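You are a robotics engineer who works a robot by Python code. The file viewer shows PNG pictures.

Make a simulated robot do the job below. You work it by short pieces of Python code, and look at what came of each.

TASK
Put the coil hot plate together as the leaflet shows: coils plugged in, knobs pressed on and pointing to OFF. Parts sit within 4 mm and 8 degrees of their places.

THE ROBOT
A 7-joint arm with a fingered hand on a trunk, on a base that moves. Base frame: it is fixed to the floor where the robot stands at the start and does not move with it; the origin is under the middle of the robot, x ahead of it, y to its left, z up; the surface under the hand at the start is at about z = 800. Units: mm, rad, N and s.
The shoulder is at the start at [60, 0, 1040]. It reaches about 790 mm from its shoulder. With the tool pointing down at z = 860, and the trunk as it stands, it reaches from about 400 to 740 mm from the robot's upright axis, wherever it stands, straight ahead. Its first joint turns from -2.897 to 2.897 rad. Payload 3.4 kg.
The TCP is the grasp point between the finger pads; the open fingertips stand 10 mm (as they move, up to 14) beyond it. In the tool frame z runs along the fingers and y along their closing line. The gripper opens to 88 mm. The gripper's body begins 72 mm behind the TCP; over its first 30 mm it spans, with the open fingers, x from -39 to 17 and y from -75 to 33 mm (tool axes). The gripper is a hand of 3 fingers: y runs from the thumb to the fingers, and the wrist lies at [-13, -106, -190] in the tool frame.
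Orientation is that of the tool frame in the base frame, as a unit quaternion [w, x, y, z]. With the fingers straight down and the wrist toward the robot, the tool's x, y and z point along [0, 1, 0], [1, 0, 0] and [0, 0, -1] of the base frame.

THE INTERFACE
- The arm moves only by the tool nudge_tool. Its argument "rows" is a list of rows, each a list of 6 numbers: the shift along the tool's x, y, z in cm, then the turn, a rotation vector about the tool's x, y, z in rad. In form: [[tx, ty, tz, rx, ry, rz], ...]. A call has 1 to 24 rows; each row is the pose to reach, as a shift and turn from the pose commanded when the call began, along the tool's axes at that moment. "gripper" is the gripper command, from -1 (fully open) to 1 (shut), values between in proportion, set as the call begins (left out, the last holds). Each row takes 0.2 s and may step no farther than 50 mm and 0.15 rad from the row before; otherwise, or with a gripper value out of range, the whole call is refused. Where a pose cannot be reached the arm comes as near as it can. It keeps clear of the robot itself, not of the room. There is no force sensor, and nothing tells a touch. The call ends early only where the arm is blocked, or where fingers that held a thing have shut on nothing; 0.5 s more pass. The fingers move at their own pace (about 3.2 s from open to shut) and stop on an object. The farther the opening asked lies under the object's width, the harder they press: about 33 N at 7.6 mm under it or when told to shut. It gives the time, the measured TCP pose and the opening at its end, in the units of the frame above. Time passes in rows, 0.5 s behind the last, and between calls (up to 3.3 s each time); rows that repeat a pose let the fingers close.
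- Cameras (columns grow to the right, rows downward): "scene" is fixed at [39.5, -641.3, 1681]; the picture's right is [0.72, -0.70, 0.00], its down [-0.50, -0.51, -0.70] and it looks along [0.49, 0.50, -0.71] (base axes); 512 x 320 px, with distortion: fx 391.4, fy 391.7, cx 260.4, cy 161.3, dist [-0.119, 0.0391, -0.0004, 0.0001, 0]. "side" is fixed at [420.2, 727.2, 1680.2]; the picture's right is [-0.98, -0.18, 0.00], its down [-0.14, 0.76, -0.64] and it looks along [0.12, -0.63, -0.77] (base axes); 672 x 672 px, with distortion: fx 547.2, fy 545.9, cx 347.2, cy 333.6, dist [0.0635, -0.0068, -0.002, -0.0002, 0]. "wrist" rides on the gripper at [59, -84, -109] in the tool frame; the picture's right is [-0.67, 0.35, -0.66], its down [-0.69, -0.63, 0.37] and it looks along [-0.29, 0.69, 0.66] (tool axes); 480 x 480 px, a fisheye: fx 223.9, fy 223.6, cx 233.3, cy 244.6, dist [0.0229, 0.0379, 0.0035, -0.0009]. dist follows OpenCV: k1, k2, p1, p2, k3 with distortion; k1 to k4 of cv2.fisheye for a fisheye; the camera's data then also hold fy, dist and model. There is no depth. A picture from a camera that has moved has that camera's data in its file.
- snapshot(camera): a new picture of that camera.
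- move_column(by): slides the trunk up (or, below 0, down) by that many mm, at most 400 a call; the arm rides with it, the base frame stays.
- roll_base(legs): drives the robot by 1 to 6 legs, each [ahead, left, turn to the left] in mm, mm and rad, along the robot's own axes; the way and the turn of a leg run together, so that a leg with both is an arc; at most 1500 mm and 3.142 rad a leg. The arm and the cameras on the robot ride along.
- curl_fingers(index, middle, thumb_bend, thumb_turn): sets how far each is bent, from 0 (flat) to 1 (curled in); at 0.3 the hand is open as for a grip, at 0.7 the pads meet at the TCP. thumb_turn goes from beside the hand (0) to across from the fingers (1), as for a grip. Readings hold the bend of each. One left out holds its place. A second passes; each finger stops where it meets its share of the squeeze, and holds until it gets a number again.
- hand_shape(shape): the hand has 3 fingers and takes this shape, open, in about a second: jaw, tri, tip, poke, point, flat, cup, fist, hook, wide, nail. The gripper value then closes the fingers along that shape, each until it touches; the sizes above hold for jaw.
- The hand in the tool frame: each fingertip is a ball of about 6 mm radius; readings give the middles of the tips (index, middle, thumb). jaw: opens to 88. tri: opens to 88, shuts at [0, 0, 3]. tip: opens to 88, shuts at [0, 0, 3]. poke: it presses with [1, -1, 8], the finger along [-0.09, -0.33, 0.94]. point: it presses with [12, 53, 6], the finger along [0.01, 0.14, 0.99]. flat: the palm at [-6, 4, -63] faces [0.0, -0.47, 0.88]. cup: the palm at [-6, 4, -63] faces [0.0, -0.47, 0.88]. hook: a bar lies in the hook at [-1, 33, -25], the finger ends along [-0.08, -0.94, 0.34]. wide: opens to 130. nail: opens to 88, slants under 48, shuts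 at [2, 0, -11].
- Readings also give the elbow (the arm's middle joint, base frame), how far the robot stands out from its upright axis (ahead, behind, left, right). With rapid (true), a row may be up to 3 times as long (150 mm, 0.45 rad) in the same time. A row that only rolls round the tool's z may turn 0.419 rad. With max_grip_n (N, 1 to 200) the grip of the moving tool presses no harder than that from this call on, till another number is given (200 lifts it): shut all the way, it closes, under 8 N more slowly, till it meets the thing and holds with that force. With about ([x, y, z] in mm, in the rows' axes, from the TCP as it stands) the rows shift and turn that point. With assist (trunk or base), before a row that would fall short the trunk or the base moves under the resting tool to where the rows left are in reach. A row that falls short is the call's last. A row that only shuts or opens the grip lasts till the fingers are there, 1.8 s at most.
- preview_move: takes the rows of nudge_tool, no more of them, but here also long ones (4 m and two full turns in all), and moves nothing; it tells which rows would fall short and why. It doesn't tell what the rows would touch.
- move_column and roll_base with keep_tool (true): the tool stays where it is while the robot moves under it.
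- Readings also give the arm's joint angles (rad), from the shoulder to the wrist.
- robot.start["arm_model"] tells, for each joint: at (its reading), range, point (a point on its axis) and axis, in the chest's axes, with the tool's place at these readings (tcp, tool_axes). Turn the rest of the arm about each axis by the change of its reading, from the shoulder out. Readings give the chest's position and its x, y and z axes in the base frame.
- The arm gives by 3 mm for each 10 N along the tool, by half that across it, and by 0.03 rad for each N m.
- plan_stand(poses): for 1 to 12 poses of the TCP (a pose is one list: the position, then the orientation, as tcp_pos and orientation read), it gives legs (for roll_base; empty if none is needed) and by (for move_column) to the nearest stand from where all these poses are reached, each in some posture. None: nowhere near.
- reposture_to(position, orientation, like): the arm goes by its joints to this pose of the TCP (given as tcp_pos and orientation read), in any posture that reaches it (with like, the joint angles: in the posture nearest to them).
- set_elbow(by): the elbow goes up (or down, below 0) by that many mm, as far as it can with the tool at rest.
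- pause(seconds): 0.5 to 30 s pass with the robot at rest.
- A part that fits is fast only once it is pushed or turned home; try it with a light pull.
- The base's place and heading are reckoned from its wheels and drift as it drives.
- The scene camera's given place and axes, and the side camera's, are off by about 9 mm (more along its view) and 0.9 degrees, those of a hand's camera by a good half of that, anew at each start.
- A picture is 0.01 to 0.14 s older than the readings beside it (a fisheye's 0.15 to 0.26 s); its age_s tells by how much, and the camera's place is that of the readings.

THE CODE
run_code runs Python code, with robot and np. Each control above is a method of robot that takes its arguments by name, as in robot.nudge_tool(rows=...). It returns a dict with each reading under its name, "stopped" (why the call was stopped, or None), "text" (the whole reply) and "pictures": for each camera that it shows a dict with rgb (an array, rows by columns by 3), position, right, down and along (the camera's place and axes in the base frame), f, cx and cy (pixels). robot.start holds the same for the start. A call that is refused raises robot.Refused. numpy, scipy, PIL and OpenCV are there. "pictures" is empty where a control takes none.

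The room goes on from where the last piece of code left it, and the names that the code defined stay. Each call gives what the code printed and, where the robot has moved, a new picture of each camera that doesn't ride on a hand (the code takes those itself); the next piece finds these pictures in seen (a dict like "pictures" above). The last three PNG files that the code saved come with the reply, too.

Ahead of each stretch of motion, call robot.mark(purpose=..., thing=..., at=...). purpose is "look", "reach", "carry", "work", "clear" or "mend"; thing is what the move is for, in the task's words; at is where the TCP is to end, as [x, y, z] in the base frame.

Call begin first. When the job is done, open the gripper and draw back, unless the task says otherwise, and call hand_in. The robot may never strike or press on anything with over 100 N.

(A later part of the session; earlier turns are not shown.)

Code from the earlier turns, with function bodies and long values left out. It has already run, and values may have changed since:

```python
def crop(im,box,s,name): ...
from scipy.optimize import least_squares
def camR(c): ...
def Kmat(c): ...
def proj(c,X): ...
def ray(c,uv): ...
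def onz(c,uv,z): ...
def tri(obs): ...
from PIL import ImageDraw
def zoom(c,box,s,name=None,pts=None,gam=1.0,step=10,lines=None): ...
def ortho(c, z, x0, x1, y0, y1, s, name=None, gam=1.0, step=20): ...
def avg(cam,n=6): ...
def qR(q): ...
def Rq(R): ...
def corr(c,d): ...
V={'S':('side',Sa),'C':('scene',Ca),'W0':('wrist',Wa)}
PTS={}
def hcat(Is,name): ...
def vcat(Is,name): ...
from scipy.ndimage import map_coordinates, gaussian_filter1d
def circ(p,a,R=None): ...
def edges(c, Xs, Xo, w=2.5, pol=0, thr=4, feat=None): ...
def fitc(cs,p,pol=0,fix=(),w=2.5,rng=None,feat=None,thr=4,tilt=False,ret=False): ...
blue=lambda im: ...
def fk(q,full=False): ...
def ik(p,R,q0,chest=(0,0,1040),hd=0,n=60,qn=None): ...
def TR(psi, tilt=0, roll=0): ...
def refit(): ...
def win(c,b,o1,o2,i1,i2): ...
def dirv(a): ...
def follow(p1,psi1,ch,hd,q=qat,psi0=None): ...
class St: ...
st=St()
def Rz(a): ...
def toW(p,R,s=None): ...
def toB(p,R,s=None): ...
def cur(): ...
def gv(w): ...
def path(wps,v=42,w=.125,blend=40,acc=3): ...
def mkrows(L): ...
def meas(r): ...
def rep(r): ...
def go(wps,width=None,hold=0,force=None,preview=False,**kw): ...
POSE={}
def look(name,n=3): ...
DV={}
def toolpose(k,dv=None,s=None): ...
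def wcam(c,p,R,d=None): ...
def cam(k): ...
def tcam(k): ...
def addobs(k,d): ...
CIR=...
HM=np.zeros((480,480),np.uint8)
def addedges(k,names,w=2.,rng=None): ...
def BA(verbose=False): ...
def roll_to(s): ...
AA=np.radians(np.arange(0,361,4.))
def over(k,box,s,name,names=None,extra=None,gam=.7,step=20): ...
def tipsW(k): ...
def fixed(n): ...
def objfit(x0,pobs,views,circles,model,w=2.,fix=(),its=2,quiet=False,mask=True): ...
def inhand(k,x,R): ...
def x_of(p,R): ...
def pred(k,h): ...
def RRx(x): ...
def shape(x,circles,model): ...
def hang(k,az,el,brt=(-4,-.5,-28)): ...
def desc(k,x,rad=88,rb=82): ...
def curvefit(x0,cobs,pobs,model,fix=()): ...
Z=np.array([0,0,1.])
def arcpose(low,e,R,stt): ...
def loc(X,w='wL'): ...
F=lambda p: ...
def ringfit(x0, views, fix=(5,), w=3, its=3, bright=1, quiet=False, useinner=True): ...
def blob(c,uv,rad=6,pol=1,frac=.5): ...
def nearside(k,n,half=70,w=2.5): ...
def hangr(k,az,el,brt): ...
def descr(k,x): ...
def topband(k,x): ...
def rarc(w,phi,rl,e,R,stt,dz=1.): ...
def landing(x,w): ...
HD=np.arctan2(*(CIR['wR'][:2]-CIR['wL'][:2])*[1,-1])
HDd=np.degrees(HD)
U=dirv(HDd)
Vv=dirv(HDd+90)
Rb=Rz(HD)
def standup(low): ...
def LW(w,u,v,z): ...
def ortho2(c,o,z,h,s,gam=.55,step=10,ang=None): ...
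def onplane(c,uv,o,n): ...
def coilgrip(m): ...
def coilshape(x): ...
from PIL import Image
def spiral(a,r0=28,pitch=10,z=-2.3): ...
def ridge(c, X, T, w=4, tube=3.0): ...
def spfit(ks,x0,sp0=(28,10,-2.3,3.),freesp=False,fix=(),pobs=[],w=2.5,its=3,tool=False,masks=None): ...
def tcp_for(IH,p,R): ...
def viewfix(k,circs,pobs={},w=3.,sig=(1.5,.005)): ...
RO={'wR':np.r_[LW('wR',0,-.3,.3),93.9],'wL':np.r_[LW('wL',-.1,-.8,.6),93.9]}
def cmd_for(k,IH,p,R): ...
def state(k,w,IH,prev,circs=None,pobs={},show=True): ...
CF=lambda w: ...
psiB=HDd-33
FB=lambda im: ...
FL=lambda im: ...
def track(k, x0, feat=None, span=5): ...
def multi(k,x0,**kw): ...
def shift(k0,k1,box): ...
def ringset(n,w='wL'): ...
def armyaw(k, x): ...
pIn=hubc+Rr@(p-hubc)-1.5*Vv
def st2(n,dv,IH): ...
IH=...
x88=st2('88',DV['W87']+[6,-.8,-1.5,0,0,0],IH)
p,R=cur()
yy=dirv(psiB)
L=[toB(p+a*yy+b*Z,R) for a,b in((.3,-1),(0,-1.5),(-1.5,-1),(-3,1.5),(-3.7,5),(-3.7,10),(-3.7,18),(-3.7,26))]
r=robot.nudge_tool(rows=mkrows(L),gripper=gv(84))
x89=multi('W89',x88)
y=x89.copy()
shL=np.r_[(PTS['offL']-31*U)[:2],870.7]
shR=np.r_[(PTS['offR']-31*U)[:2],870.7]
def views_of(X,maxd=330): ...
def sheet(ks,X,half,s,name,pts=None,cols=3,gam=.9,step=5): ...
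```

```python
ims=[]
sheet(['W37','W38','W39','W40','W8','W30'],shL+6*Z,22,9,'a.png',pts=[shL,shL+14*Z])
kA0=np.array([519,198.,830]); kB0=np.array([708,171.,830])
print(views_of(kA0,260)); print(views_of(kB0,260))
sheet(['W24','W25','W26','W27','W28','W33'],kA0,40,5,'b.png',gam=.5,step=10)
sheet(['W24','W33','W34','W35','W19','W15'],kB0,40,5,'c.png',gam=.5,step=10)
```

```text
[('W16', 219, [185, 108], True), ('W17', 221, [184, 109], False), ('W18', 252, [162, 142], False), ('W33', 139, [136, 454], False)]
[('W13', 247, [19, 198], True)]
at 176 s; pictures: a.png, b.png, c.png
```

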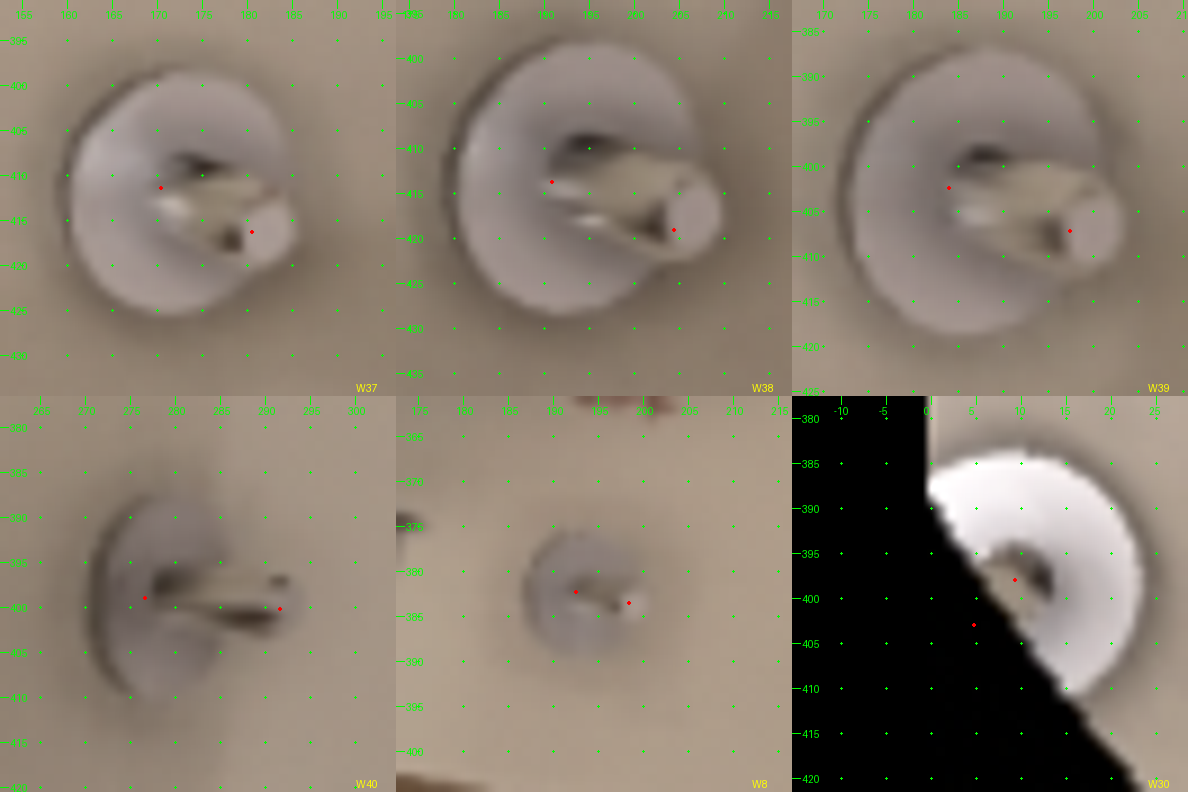

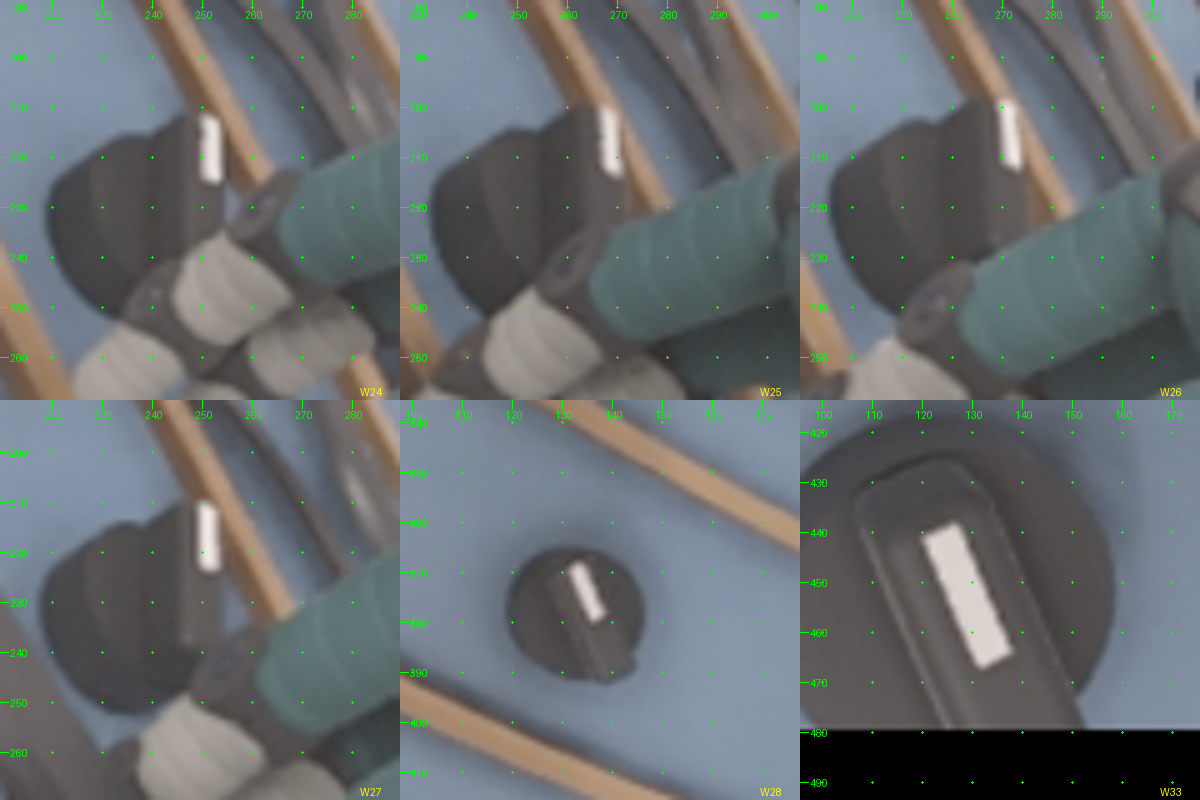

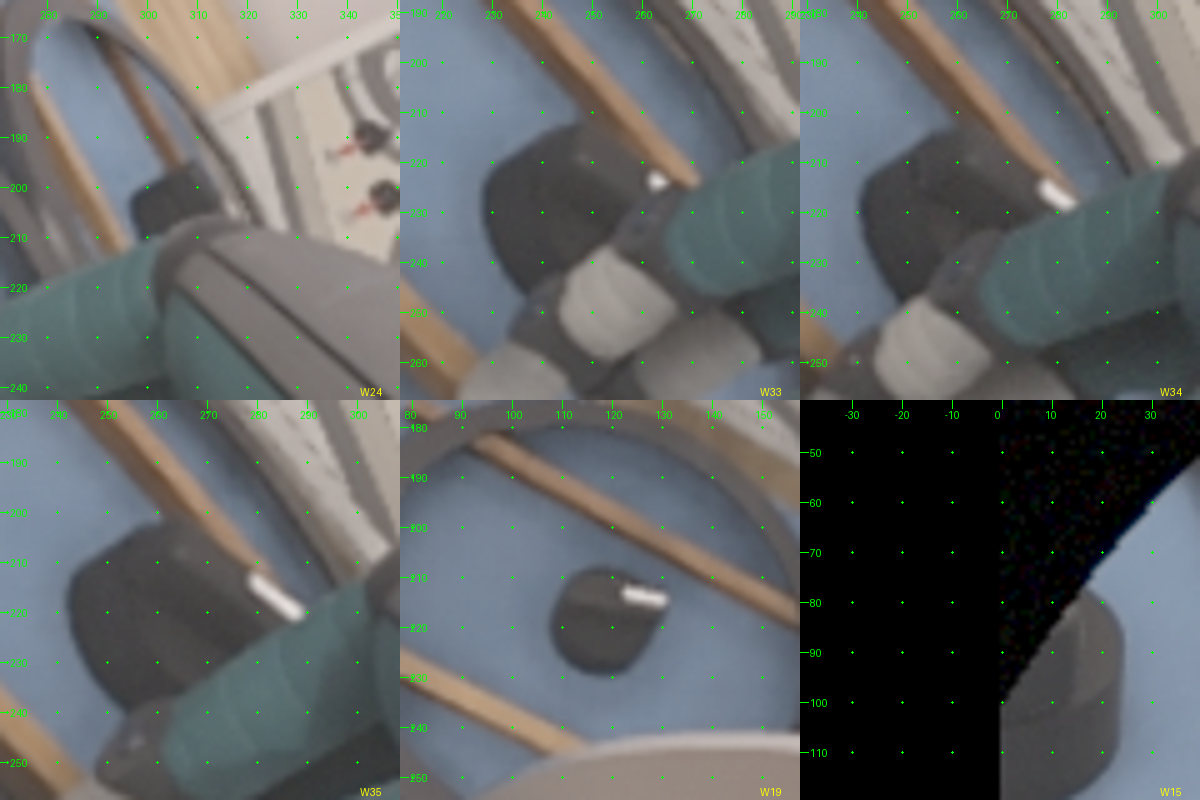

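```python
def T3(d):
    X,r=tri([(cam(k),np.array(uv,float)) for k,uv in d.items()])[:2]; print(X.round(1),{k:(proj(cam(k),X)-uv).round(1).tolist() for k,uv in d.items()}); return X
cL=T3({'W37':(172,412),'W38':(193.6,413.3),'W39':(186.8,402.8),'W40':(278.8,398.8),'W68':(278.7,451.5),'W83':(302,453),'W30':(9,398),'W12':(179,108),'W69':(314.3,466.2),'W8':(192.7,381.8)})
tL=T3({'W37':(182,416.2),'W38':(206.3,417.5),'W39':(199.7,406.8),'W40':(292.5,399.7),'W68':(290.7,454),'W83':(314.5,455.5),'W12':(183.2,102.3),'W69':(328.3,469.3),'W8':(198.7,383.5)})
cR=T3({'W30':(104,398),'W20':(54,348.3),'W68':(315.3,427.2),'W83':(340.8,425.4),'W89':(351.7,457.8),'W12':(162.5,81)})
tR=T3({'W30':(107.7,402.2),'W20':(54.3,348.7),'W68':(325.7,428.3),'W83':(352.3,425.5),'W89':(363.3,458.5),'W12':(166.3,75.7)})
print(loc([cL,tL,cR,tR],'wL'),loc(CIR['wR'][:3],'wL'),loc([PTS['offL'],PTS['offR']],'wL'))
aO=T3({'W24':(251.3,211.7),'W25':(268,209.8),'W27':(250.6,210),'W28':(132.8,368.2),'W33':(123.7,439.3)})
aI=T3({'W24':(252,225),'W25':(269.3,223.5),'W27':(251.8,223.6),'W28':(137.3,379.4),'W33':(134.8,465.7)})
print(np.degrees(np.arctan2(*(aO-aI)[1::-1])),np.linalg.norm(aO-aI))
for k,o,i in(('W33',(123.7,439.3),(134.8,465.7)),('W28',(132.8,368.2),(137.3,379.4)),('W24',(251.3,211.7),(252,225)),('W19',(130.8,214.8),(122,213)),('W35',(288.6,221),(279,213.3))):
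    O,I=onz(cam(k),np.array(o),aO[2]),onz(cam(k),np.array(i),aO[2]); print(k,O.round(1),I.round(1),np.degrees(np.arctan2(*(O-I).ravel()[1::-1])).round(1),np.linalg.norm(O-I).round(1))
```

```text
[ 419.9 -308.   872.6] {'W37': [0.4, -0.5], 'W38': [-0.3, 0.6], 'W39': [-0.3, -0.3], 'W40': [0.1, -0.3], 'W68': [-0.6, -0.3], 'W83': [0.8, 0.6], 'W30': [-0.0, -0.3], 'W12': [0.1, 0.1], 'W69': [-1.2, 0.2], 'W8': [0.8, 0.3]}
[ 420.1 -308.3  885.1] {'W37': [0.1, -0.3], 'W38': [-0.1, 1.0], 'W39': [-0.5, 0.0], 'W40': [0.1, -0.3], 'W68': [-0.7, -0.2], 'W83': [1.2, 0.2], 'W12': [0.2, -0.5], 'W69': [-1.4, -0.2], 'W8': [0.3, -0.5]}
[ 410.8 -371.1  872.4] {'W30': [0.3, -0.0], 'W20': [0.0, -0.4], 'W68': [-0.6, 0.1], 'W83': [1.4, 0.6], 'W89': [0.0, -0.4], 'W12': [-0.1, 0.5]}
[ 410.5 -371.6  884.4] {'W30': [0.4, -0.4], 'W20': [-0.2, -0.1], 'W68': [-0.7, 0.1], 'W83': [1.1, 0.8], 'W89': [-0.5, -0.2], 'W12': [-0.2, -0.3]}
[[-129.7  -84.6    1.9]
 [-129.5  -84.9   14.4]
 [-129.6 -148.4    1.7]
 [-129.9 -148.9   13.7]] [  -0.  -233.8   -0. ] [[ -99.3  -84.5    0.4]
 [ -99.4 -148.2    0.5]]
[526.4 210.1 835.8] {'W24': [-0.2, 2.1], 'W25': [-0.4, -7.3], 'W27': [0.5, 4.6], 'W28': [0.3, 0.4], 'W33': [-1.2, -1.1]}
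[514.8 199.5 836. ] {'W24': [-0.4, 2.0], 'W25': [-0.2, -7.2], 'W27': [-0.1, 4.3], 'W28': [0.5, 0.1], 'W33': [-0.2, 0.0]}
42.42085249971651 15.714961024450567
W33 [526.1 209.4 835.8] [514.8 199.3 835.8] 41.7 15.1
W28 [526.8 210.7 835.8] [514.7 200.1 835.8] 41.2 16.1
W24 [528.8 211.8 835.8] [517.4 200.8 835.8] 43.8 15.8
W19 [714.  151.5 835.8] [711.1 166.6 835.8] -79.1 15.5
W35 [718.3 152.1 835.8] [715.6 165.9 835.8] -78.9 14.1
at 176 s; pictures: none, as the robot has not moved
```

```python
SH={'L':np.array([420.0,-308.1,870.7]),'R':np.array([410.7,-371.3,870.7])}
CIR['sL']=np.r_[SH['L'],9]; CIR['sR']=np.r_[SH['R'],9]
kA=np.array([514.6,199.5,807.7]); kB=np.array([711,167,807.7])
hcat([ortho2(cam('W28'),kA,10.5,65,4),ortho2(cam('W19'),kB,10.5,65,4)],'a.png')
print(fitc([cam('W28')],np.r_[kA,19],1,fix=(2,),rng=[(60,200)],feat=FB,thr=2),fitc([cam('W19')],np.r_[kB,19],1,fix=(2,),rng=[(90,270)],feat=FB,thr=2))
psA=-45; gA=kA+13.5*Z; RA=TR(psA); RA2=TR(psA+HDd-41.5)
go([(gA+110*Z,RA),(gA,RA),(gA+110*Z,RA),(SH['R']+60*Z,RA2),(SH['R']+15*Z,RA2)],preview=True,blend=0)
psB=-20; gBk=kB+13.5*Z; RB=TR(psB); RB2=TR(psB+HDd+79)
go([(gBk+110*Z,RB),(gBk,RB),(gBk+110*Z,RB),(SH['L']+60*Z,RB2),(SH['L']+15*Z,RB2)],preview=True,blend=0)
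print([ (k,POSE[k]['r']['grip_width'],POSE[k]['r']['fingertips']) for k in POSE if 20<POSE[k]['r']['grip_width']<65])
```

```text
[514.26 199.04 807.7   19.19] med 0.12 [46]
[711.01 167.59 807.7   17.78] med 0.09 [61]
[514.25591356 199.04443264 807.7         19.18737064   0.           0.        ] [711.00515784 167.59229014 807.7         17.77720532   0.           0.        ]
34 every row is in reach
fingertips at the last pose, as now bent (base frame): [[413.0, -423.0, 881.0], [398.0, -424.0, 880.0], [416.0, -328.0, 883.0]]
33 every row is in reach
fingertips at the last pose, as now bent (base frame): [[447.0, -275.0, 881.0], [460.0, -283.0, 880.0], [390.0, -352.0, 883.0]]
[('W1', 33.0, [[4.5, 23.4, 3.6], [-9.2, 22.9, 2.8], [0.1, -24.5, 2.3]]), ('W2', 33.0, [[4.5, 23.4, 3.6], [-9.2, 22.9, 2.8], [0.1, -24.5, 2.3]]), ('W3', 33.0, [[4.5, 23.4, 3.6], [-9.2, 22.9, 2.8], [0.1, -24.5, 2.3]]), ('W11', 41.1, [[6.2, 23.9, 2.6], [-9.3, 24.1, 2.7], [1.1, -29.9, 2.4]]), ('W12', 31.9, [[4.9, 21.7, 3.2], [-8.2, 21.9, 3.4], [-0.2, -22.3, 1.9]]), ('W13', 31.9, [[4.9, 21.7, 3.2], [-8.2, 21.9, 3.4], [-0.2, -22.3, 1.9]]), ('W14', 31.9, [[4.9, 21.7, 3.2], [-8.2, 21.9, 3.4], [-0.2, -22.3, 1.9]]), ('W15', 31.9, [[4.9, 21.7, 3.2], [-8.2, 21.9, 3.4], [-0.2, -22.3, 1.9]]), ('W16', 31.9, [[4.9, 21.7, 3.2], [-8.2, 21.9, 3.4], [-0.2, -22.3, 1.9]]), ('W23', 36.2, [[4.6, 24.6, 3.9], [-9.5, 23.9, 2.8], [0.7, -24.8, 2.1]]), ('W24', 34.6, [[5.2, 23.7, 3.0], [-9.5, 23.9, 2.8], [-0.2, -23.9, 3.7]]), ('W25', 30.3, [[4.9, 21.2, 3.3], [-8.4, 20.3, 2.8], [-0.3, -20.8, 2.4]]), ('W32', 34.5, [[5.2, 22.2, 2.9], [-8.1, 23.4, 3.3], [-0.2, -24.5, 2.0]]), ('W33', 31.6, [[4.6, 22.4, 2.6], [-9.1, 21.0, 2.9], [0.1, -22.2, 2.4]]), ('W34', 31.6, [[4.6, 22.4, 2.6], [-9.1, 21.0, 2.9], [0.1, -22.2, 2.4]]), ('W39', 35.8, [[4.9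, 23.0, 2.3], [-9.3, 23.2, 2.7], [-1.0, -23.9, 1.6]]), ('W40', 35.5, [[4.9, 23.0, 2.3], [-9.3, 23.2, 2.7], [-0.9, -22.6, 2.2]]), ('W41', 36.7, [[4.9, 23.0, 2.3], [-8.5, 23.8, 3.6], [1.2, -24.4, 1.9]])]
at 176 s; pictures: scene, side, a.png
```

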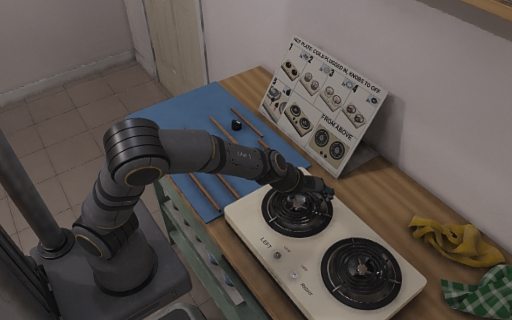

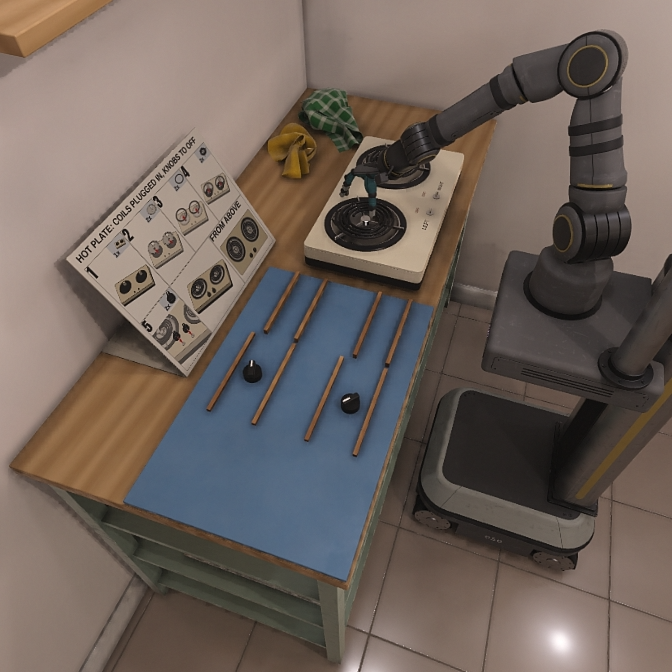

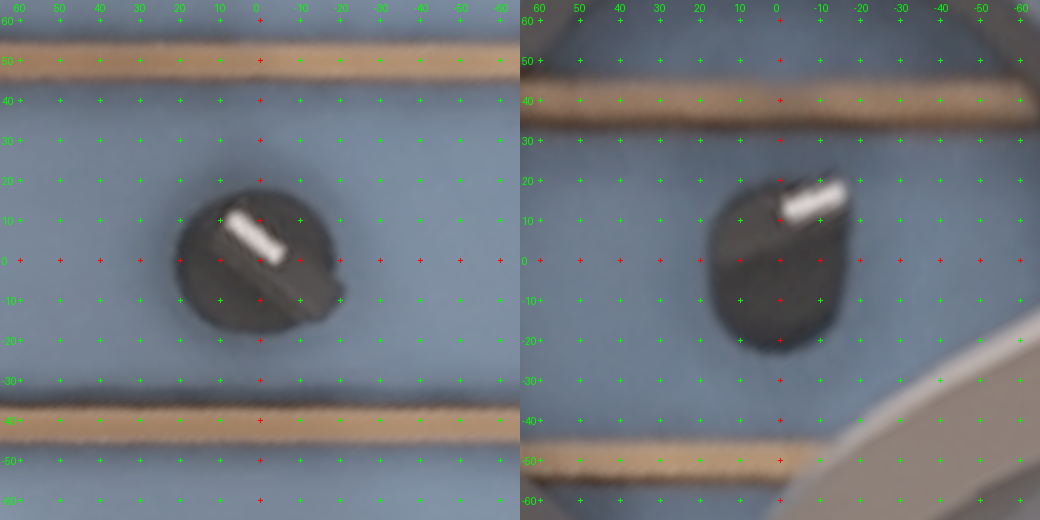

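```python
gA=kA+12.5*Z
robot.mark(purpose='reach',thing='knob',at=F(gA))
p,R=cur()
go([(p+12*Z+60*Vv,R),(gA+85*Z-35*Vv,RA),(gA+34*Z,RA)],width=50,v=40,blend=35,hold=2)
look('W90'); fixed('90')
sheet(['W90'],kA+15*Z,60,8,'a.png',pts=np.vstack([circ(np.r_[kA,18],AA[::3]),[aO,aI],tipsW('W90')]),cols=1,gam=.5,step=10)
```

```text
t 180.0 stop None cmdW [514.6 199.5 854.2] meas-cmd [ 0.4 -3.5 -4.6] [ 0.001 -0.002  0.002] w 50.1 tips [[4.9, 31.6, 3.2], [-9.4, 31.4, 3.6], [-0.5, -30.9, 3.3]] q [-0.422, 0.944, 0.874, 1.538, -1.333, 1.454, 2.321] chest [83.6, -86.8, 1040.1]
at 180 s; pictures: scene, side, a.png
```

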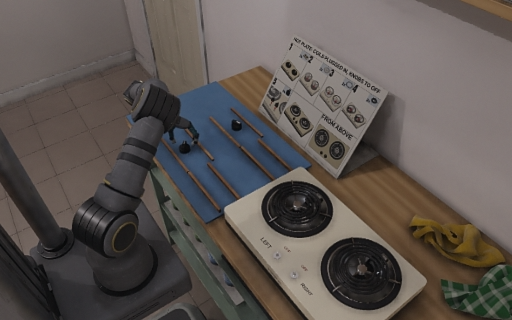

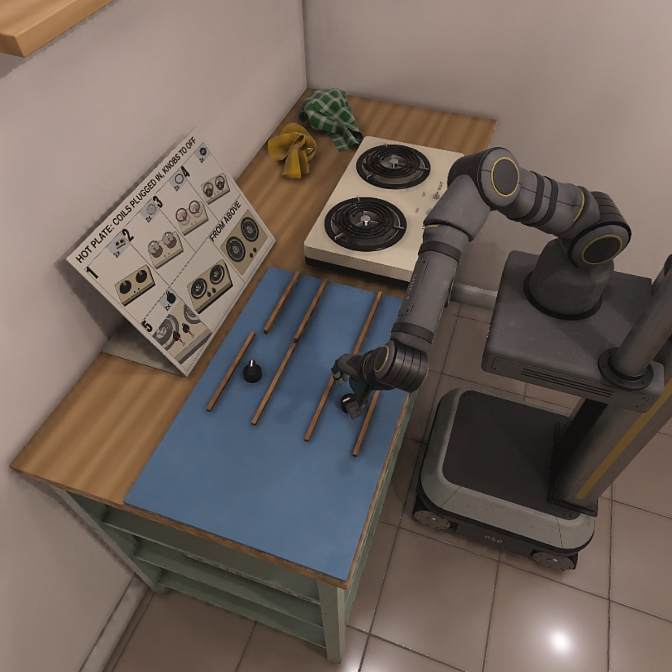

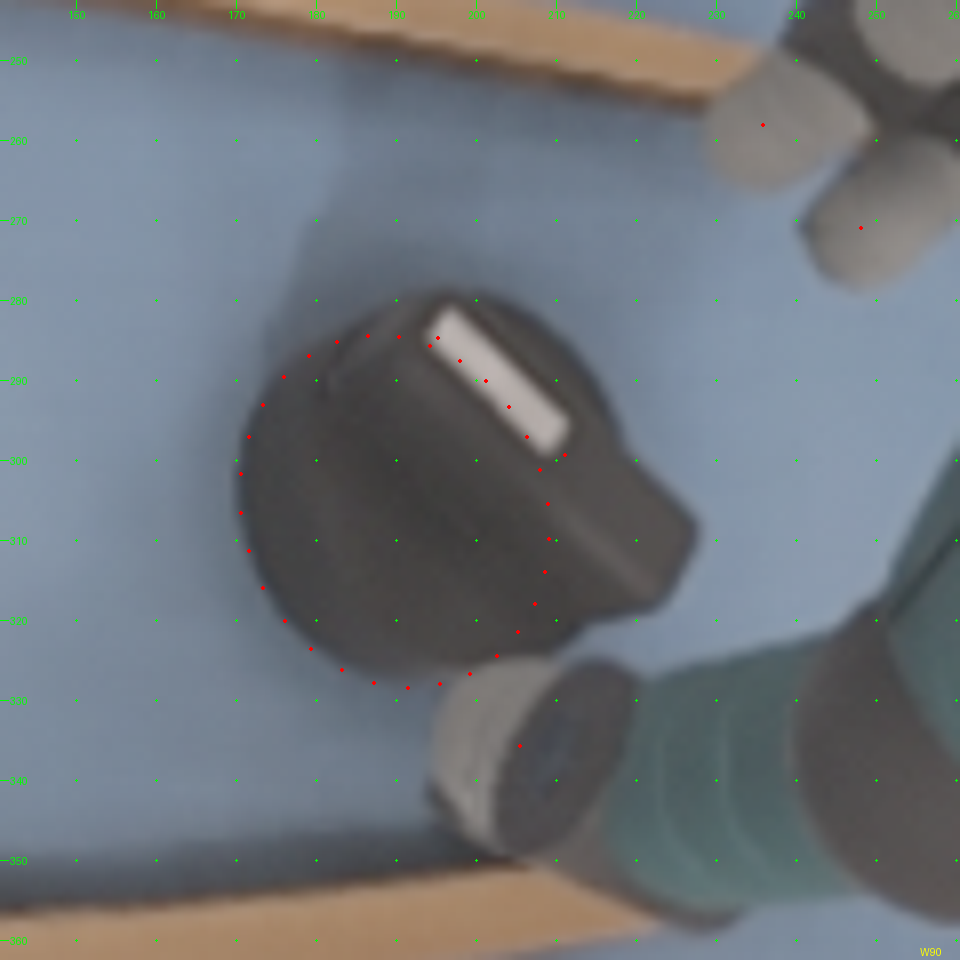

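```python
from scipy.spatial import ConvexHull
KP=np.array([18.,17.,16.,11.,33.,28.3,1.,16.,3.6])  # Rb,Rt,Hb,W,L,H,r0,r1,mw
a72=np.radians(np.arange(0,360,5.))
def kparts(x,K):
    R=RRx(x); body=np.vstack([circ([0,0,0,K[0]],a72),circ([0,0,K[2],K[1]],a72)]); e=1.
    bar=np.array([[sx*(K[4]/2-d[0]),sy*(K[3]/2-d[1]),z] for sx in(-1,1) for sy in(-1,1) for d,z in(((0,e),K[2]),((e,0),K[2]),((0,e),K[5]-e),((e,0),K[5]-e),((e,e),K[5]))])
    mark=np.array([[r,s*K[8]/2,K[5]] for r in K[6:8] for s in(-1,1)])
    return [x[:3]+P@R.T for P in(body,bar,mark)]
def hull(c,P):
    u=proj(c,P); return u[ConvexHull(u).vertices]
def sdist(Hh,e):
    t=np.roll(Hh,-1,0)-Hh; n=np.c_[t[:,1],-t[:,0]]/np.linalg.norm(t,axis=1)[:,None]
    return ((e[:,None]-Hh[None])*n[None]).sum(2).max(1)
def outline(Hh,step=1.):
    P=[];N=[]; t=np.roll(Hh,-1,0)-Hh; l=np.linalg.norm(t,axis=1); s=np.r_[0,np.cumsum(l)]
    for q in np.arange(step/2,s[-1],step):
        i=np.searchsorted(s,q)-1; P.append(Hh[i]+t[i]*(q-s[i])/l[i]); N.append([t[i,1]/l[i],-t[i,0]/l[i]])
    return np.array(P),np.array(N)
def search(im,u,n,w,pol,thr):
    s=np.arange(-w-1,w+1.01,.1); G=u[:,None]+n[:,None]*s[None,:,None]
    g=pol*gaussian_filter1d(map_coordinates(im,[G[...,1],G[...,0]],order=3,mode='nearest'),4,axis=1,order=1)[:,10:-10]*10; i=g.argmax(1)
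    return u+n*s[10:-10][i][:,None],(g.max(1)>thr)&(i>0)&(i<g.shape[1]-1)&(u.min(1)>3)&(u[:,0]<im.shape[1]-4)&(u[:,1]<im.shape[0]-4)
def kedges(c,x,K,w,bg):
    Hs=[hull(c,P) for P in kparts(x,K)]; im=c['rgb'].astype(float); out=[]
    o=[outline(Hs[0]),outline(Hs[1])]; m=[sdist(Hs[1],o[0][0])>1,sdist(Hs[0],o[1][0])>1]
    u=np.vstack([o[i][0][m[i]] for i in(0,1)]); n=np.vstack([o[i][1][m[i]] for i in(0,1)])
    e,ok=search(im.mean(2),u,n,w,1,3)
    q=np.clip((e+2.5*n).round().astype(int),0,[im.shape[1]-1,im.shape[0]-1]); col=im[q[:,1],q[:,0]]
    ok&=(col[:,2]>1.25*col[:,0]) if bg=='mat' else (col[:,0]>1.17*col[:,2])
    u,n=outline(Hs[2]); e2,ok2=search(im.mean(2),u,n,min(w,2.5),-1,10)
    q=np.clip((e2+2*n).round().astype(int),0,[im.shape[1]-1,im.shape[0]-1])
    return e[ok],e2[ok2]
def kres(c,x,K,E):
    Hs=[hull(c,P) for P in kparts(x,K)]
    return np.r_[np.minimum(sdist(Hs[0],E[0]),sdist(Hs[1],E[0])) if len(E[0]) else [],sdist(Hs[2],E[1]) if len(E[1]) else []]
def kshow(k,x,half=45,s=5,E=None,gam=.5):
    c=cam(k); u,v=proj(c,x[:3]+15*Z).round().astype(int)
    return zoom(c,(u-half,v-half,u+half,v+half),s,None,gam=gam,step=10,lines=[np.vstack([h,h[:1]]) for h in [hull(c,P) for P in kparts(x,KP)]],pts=None if E is None else np.vstack(E)[::2])
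look('W91')
xkA=np.r_[kA,0,0,np.radians(41.5)]; xkB=np.r_[kB,0,0,np.radians(-79)]
seeds={'W91':(xkA,(202.7,290)),'W28':(xkA,(135,373.8)),'W24':(xkA,(251.6,218.3)),'W27':(xkA,(251.2,216.8)),'W33':(xkA,(129.2,452.5)),'W19':(xkB,(126.4,213.9)),'W35':(xkB,(283.8,217.1))}
XS={}
for k,(x,uv) in seeds.items():
    c=cam(k); m=kparts(x,KP)[2].mean(0); d=np.linalg.norm(m-c['position']); r_=ray(c,np.array(uv,float)).ravel(); r_/=np.linalg.norm(r_)
    XS[k]=x.copy(); XS[k][:3]+=c['position']+d*r_-m
X0={k:v.copy() for k,v in XS.items()}; ks=list(XS); cs={k:cam(k) for k in ks}
for it in range(4):
    E={k:kedges(cs[k],XS[k],KP,3 if it<2 else 1.5,'mat') for k in ks}
    def f(y):
        r=[]
        for i,k in enumerate(ks):
            x=XS[k].copy(); x[[0,1,2,5]]=y[9+4*i:13+4*i]; r+=[kres(cs[k],x,y[:9],E[k]),(x[:3]-X0[k][:3])*.5]
        return np.concatenate(r)
    s=least_squares(f,np.r_[KP,np.ravel([XS[k][[0,1,2,5]] for k in ks])],loss='soft_l1',f_scale=.3,x_scale='jac',max_nfev=20); KP=s.x[:9]
    for i,k in enumerate(ks): XS[k][[0,1,2,5]]=s.x[9+4*i:13+4*i]
print(KP.round(2),np.median(abs(s.fun)))
for k in ks: print(k,XS[k][:3].round(1),np.degrees(XS[k][5]).round(1))
S=Image.new('RGB',(1350,900))
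for i,k in enumerate(['W91','W28','W27','W33','W19','W35']): S.paste(kshow(k,XS[k]),(450*(i%3),450*(i//3)))
S.save('a.png')
```

```text
[18.08 18.1  14.43 10.94 33.94 28.15  0.93 15.64  3.54] 0.10585121303904557
W91 [515.3 200.7 809.6] 39.7
W28 [514.1 200.6 808.9] 40.6
W24 [515.9 200.3 808.6] 43.7
W27 [515.9 202.5 809. ] 42.2
W33 [514.7 199.7 809.4] 41.5
W19 [711.4 167.3 807.1] -77.8
W35 [713.5 168.1 808.7] -76.7
at 180 s; pictures: a.png
```

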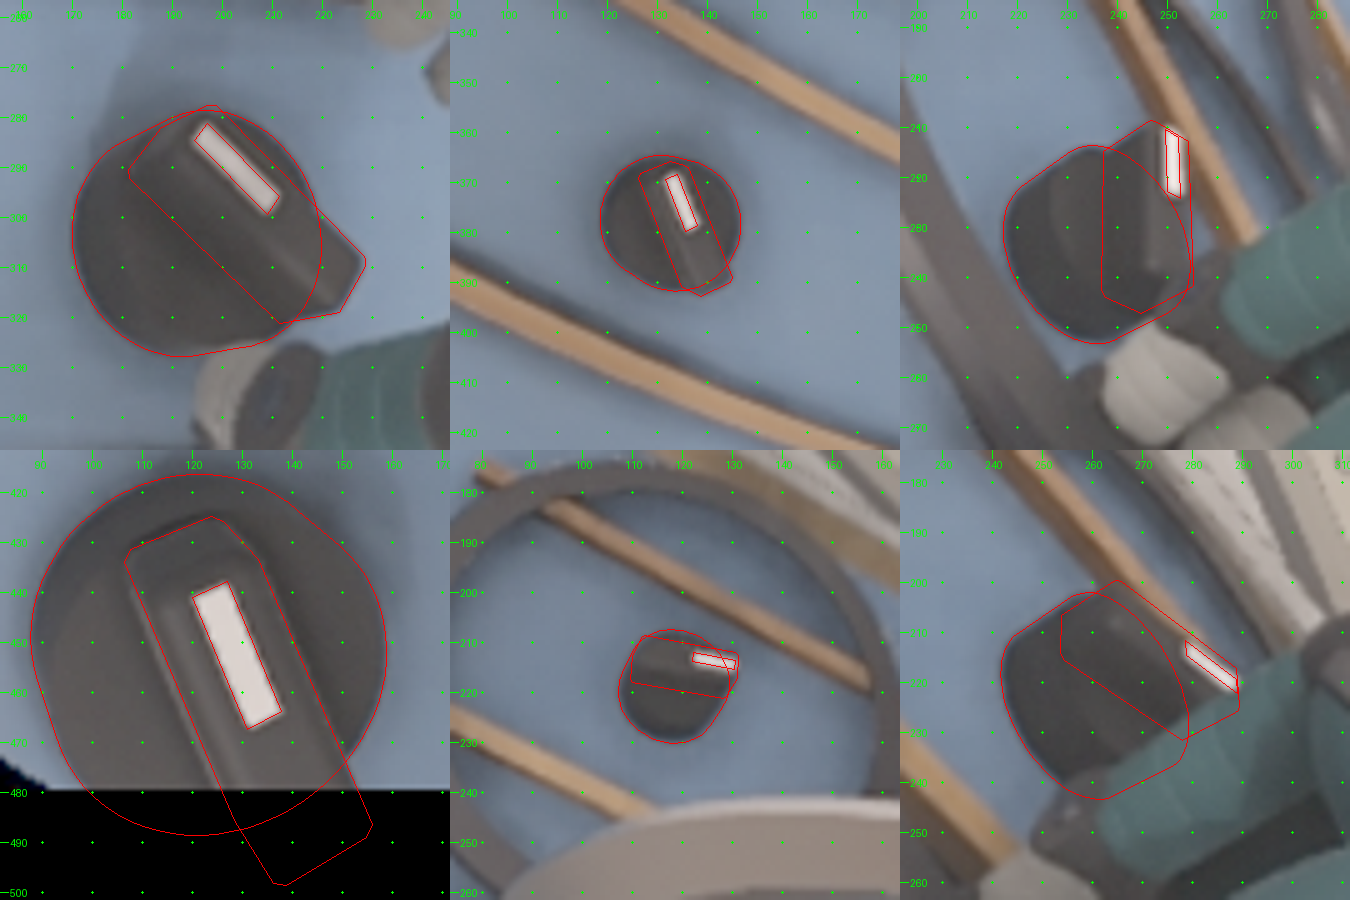

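```python
def kfit(ks,x0,bg,fix=(),w=3,its=5,pri=(.3,.3,.3,3,3,1)):
    x=np.array(x0[:6],float); fr=[i for i in range(6) if i not in fix]; cs={k:cam(k) for k in ks}
    for it in range(its):
        E={k:kedges(cs[k],x,KP,w if it<its-2 else 1.5,bg) for k in ks}
        def f(y):
            q=x.copy(); q[fr]=y; return np.concatenate([kres(cs[k],q,KP,E[k]) for k in ks]+[(q-x0[:6])*pri])
        s=least_squares(f,x[fr],loss='soft_l1',f_scale=.3,x_scale=np.array([1,1,1,.03,.03,.03])[fr]); x[fr]=s.x
    print('kfit',x[:3].round(1),np.degrees(x[3:]).round(1),'med',np.median(abs(s.fun)).round(2),{k:[len(e) for e in E[k]] for k in ks}); return x
gA=XS['W91'][:3]+1.1*RA[:,0]-.5*RA[:,1]+11.3*Z
robot.mark(purpose='reach',thing='knob',at=F(gA))
go([(gA+24*Z,RA),(gA,RA)],v=12,blend=4,acc=2,hold=1)
look('W92')
x92=kfit(['W92'],XS['W91'],'mat',fix=(3,4)); print(inhand('W92',x92,RRx(x92))[0],tipsW('W92')-x92[:3])
kshow('W92',x92,60,7).save('a.png')
```

```text
t 181.3 stop None cmdW [515.7 201.8 820.9] meas-cmd [ 2.4 -1.8 -2.4] [-0.002 -0.001  0.002] w 50.1 tips [[4.9, 31.6, 3.2], [-9.4, 31.4, 3.6], [-0.5, -30.9, 3.3]] q [-0.447, 1.025, 0.846, 1.51, -1.386, 1.431, 2.358] chest [83.0, -87.1, 1038.9]
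kfit [514.2 200.8 806.4] [ 0.   0.  39.3] med 0.22 {'W92': [114, 56]}
[-1.78789038 -0.30888158 14.46572744] [[ 27.29203919 -17.83393391  11.26572744]
 [ 17.03899086 -27.80413953  10.86572744]
 [-20.72051126  22.54186329  11.16572744]]
at 181 s; pictures: scene, side, a.png
```

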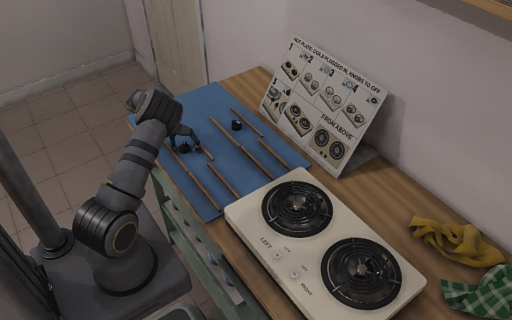

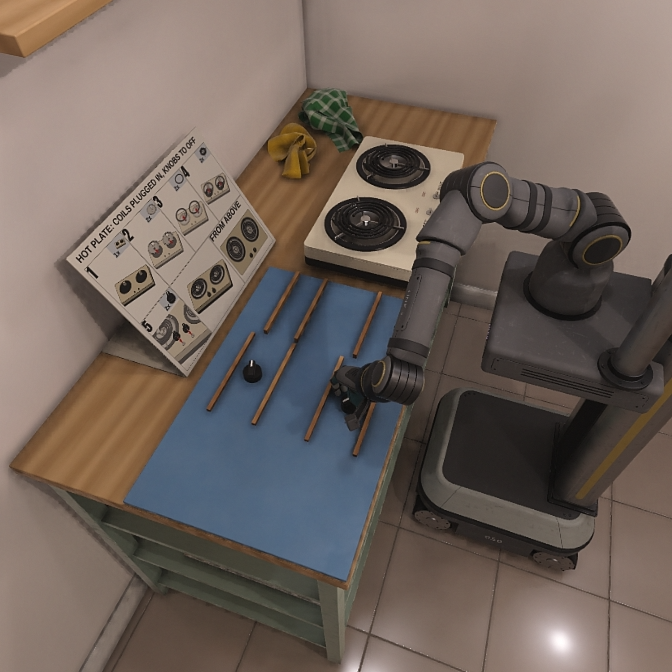

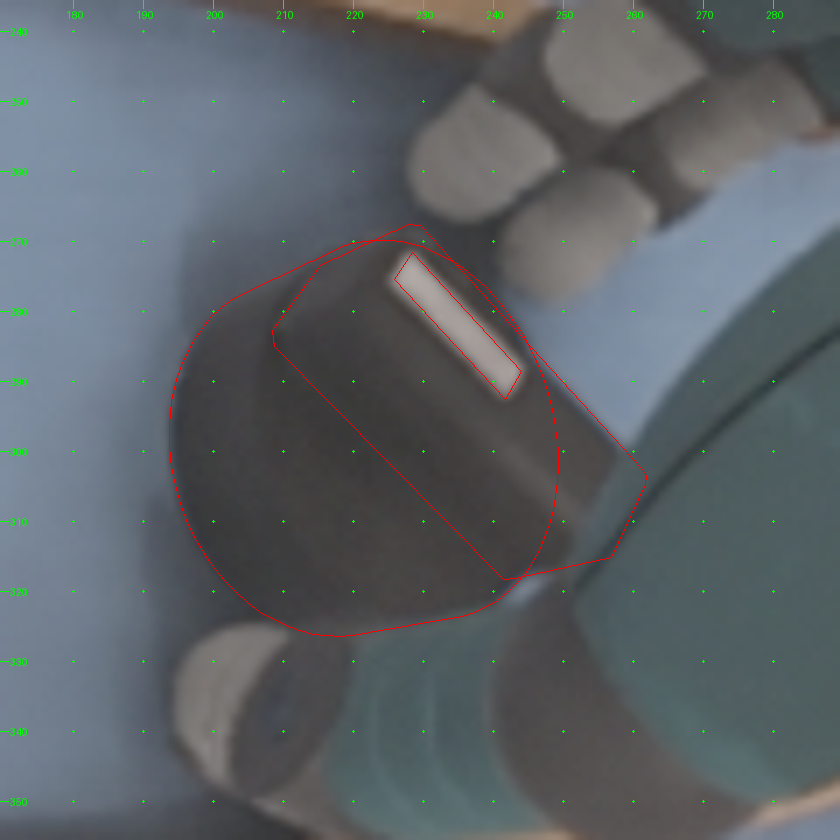

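```python
look('W93')
x93=kfit(['W93'],x92,'mat',fix=(3,4)); ih=inhand('W93',x93,RRx(x93))[0]; print(ih)
gA2=gA-(ih[2]-11.6)*Z
robot.mark(purpose='reach',thing='knob',at=F(gA2))
go([(gA2,RA)],width=0,force=20,v=3.5,acc=1,hold=3)
look('W94')
x94=kfit(['W94'],x93,'mat'); IK=inhand('W94',x94,RRx(x94)); print(IK[0],(tipsW('W94')-x94[:3])@RRx(x94))
kshow('W94',x94,60,7).save('a.png')
```

```text
kfit [514.3 200.7 806.3] [ 0.   0.  39.3] med 0.21 {'W93': [110, 56]}
[-1.80584954 -0.23610545 14.54193444]
t 182.8 stop None cmdW [515.7 201.8 817.9] meas-cmd [ 2.9 -1.8  0.9] [ 0.    -0.004 -0.   ] w 26.4 tips [[4.5, 17.2, 3.5], [-8.9, 16.9, 3.9], [0.2, -24.8, 3.6]] q [-0.447, 1.025, 0.845, 1.51, -1.388, 1.429, 2.361] chest [82.7, -87.5, 1038.9]
kfit [513.5 200.3 803.7] [ 2.5  1.8 40. ] med 0.19 {'W94': [79, 55]}
[-2.67179618 -0.50337887 14.19217238] [[  8.73917482 -16.39899596  11.57007299]
 [ -4.63651454 -17.29766264  11.26456974]
 [  0.75838459  24.99427707   9.24543638]]
at 183 s; pictures: scene, side, a.png
```

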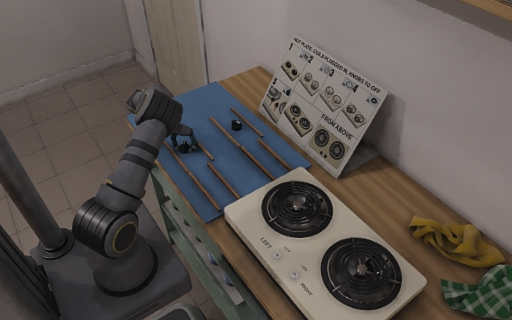

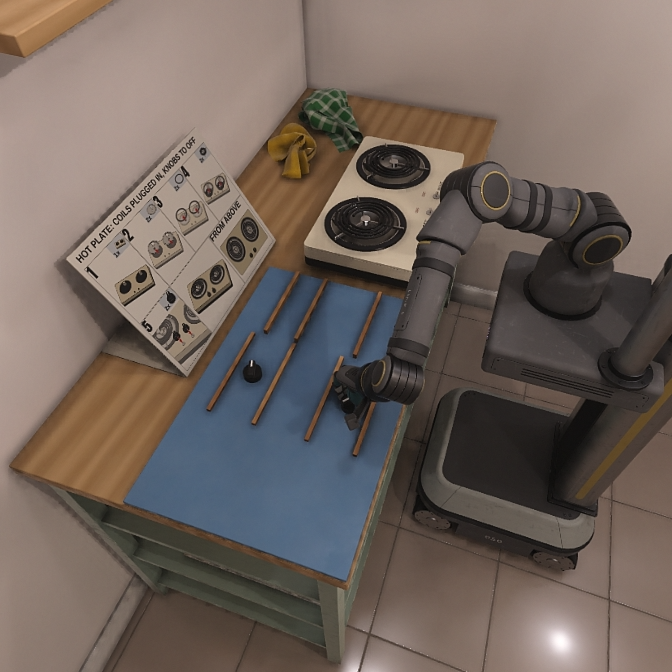

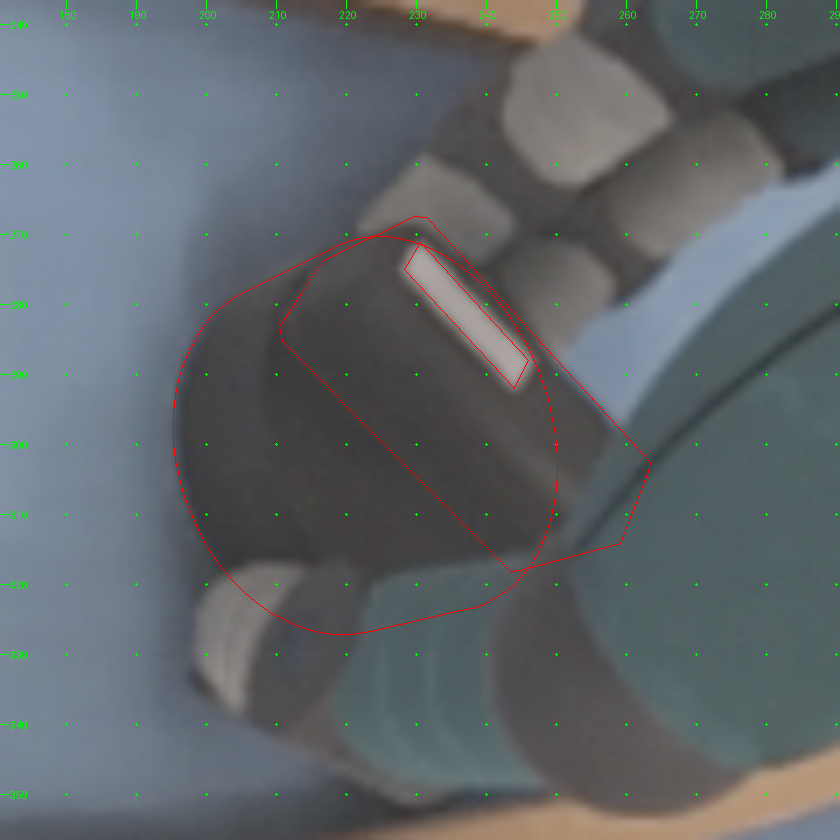

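```python
KP0=KP.copy(); KP=KP0*.967
c=cam('W94'); x=x94.copy(); x[:3]=c['position']+(x[:3]-c['position'])*.967
x94=kfit(['W94'],x,'mat'); IK=inhand('W94',x94,Rz(x94[5])); print(IK[0])
ph,Rh=tcp_for(IK,SH['R']+27*Z,Rb)
p0=cur()[0]
wps=[(p0+40*Z,RA),(np.r_[p0[:2]-40*Vv[:2],930],RA),(np.r_[ph[:2]+20*Vv[:2],932],Rh),(ph,Rh)]
robot.mark(purpose='carry',thing='knob',at=F(ph-25*Z))
go(wps,v=38,blend=30,acc=4,hold=2)
look('W95'); fixed('95')
x95=pred('W95',IK)
over('W95',(0,0,480,480),2,'a.png',names=['sL','sR'],extra=np.vstack([circ(RO['wR'],AA),circ(RO['wL'],AA)]))
kshow('W95',x95,60,7).save('b.png')
```

```text
kfit [513.1 203.5 807.6] [ 2.7  2.  40.1] med 0.19 {'W94': [80, 55]}
[-0.66270899 -3.00370213 10.2826584 ]
t 187.7 stop None cmdW [ 411.2 -374.3  908. ] meas-cmd [-0.5  0.9 -2.2] [ 0.002 -0.002  0.001] w 24.2 tips [[5.0, 15.9, 3.9], [-9.2, 16.1, 3.2], [-0.7, -23.5, 2.8]] q [0.988, 0.178, 0.572, 2.208, -1.084, 0.744, 1.864] chest [82.6, -90.2, 1040.4]
at 188 s; pictures: scene, side, a.png, b.png
```

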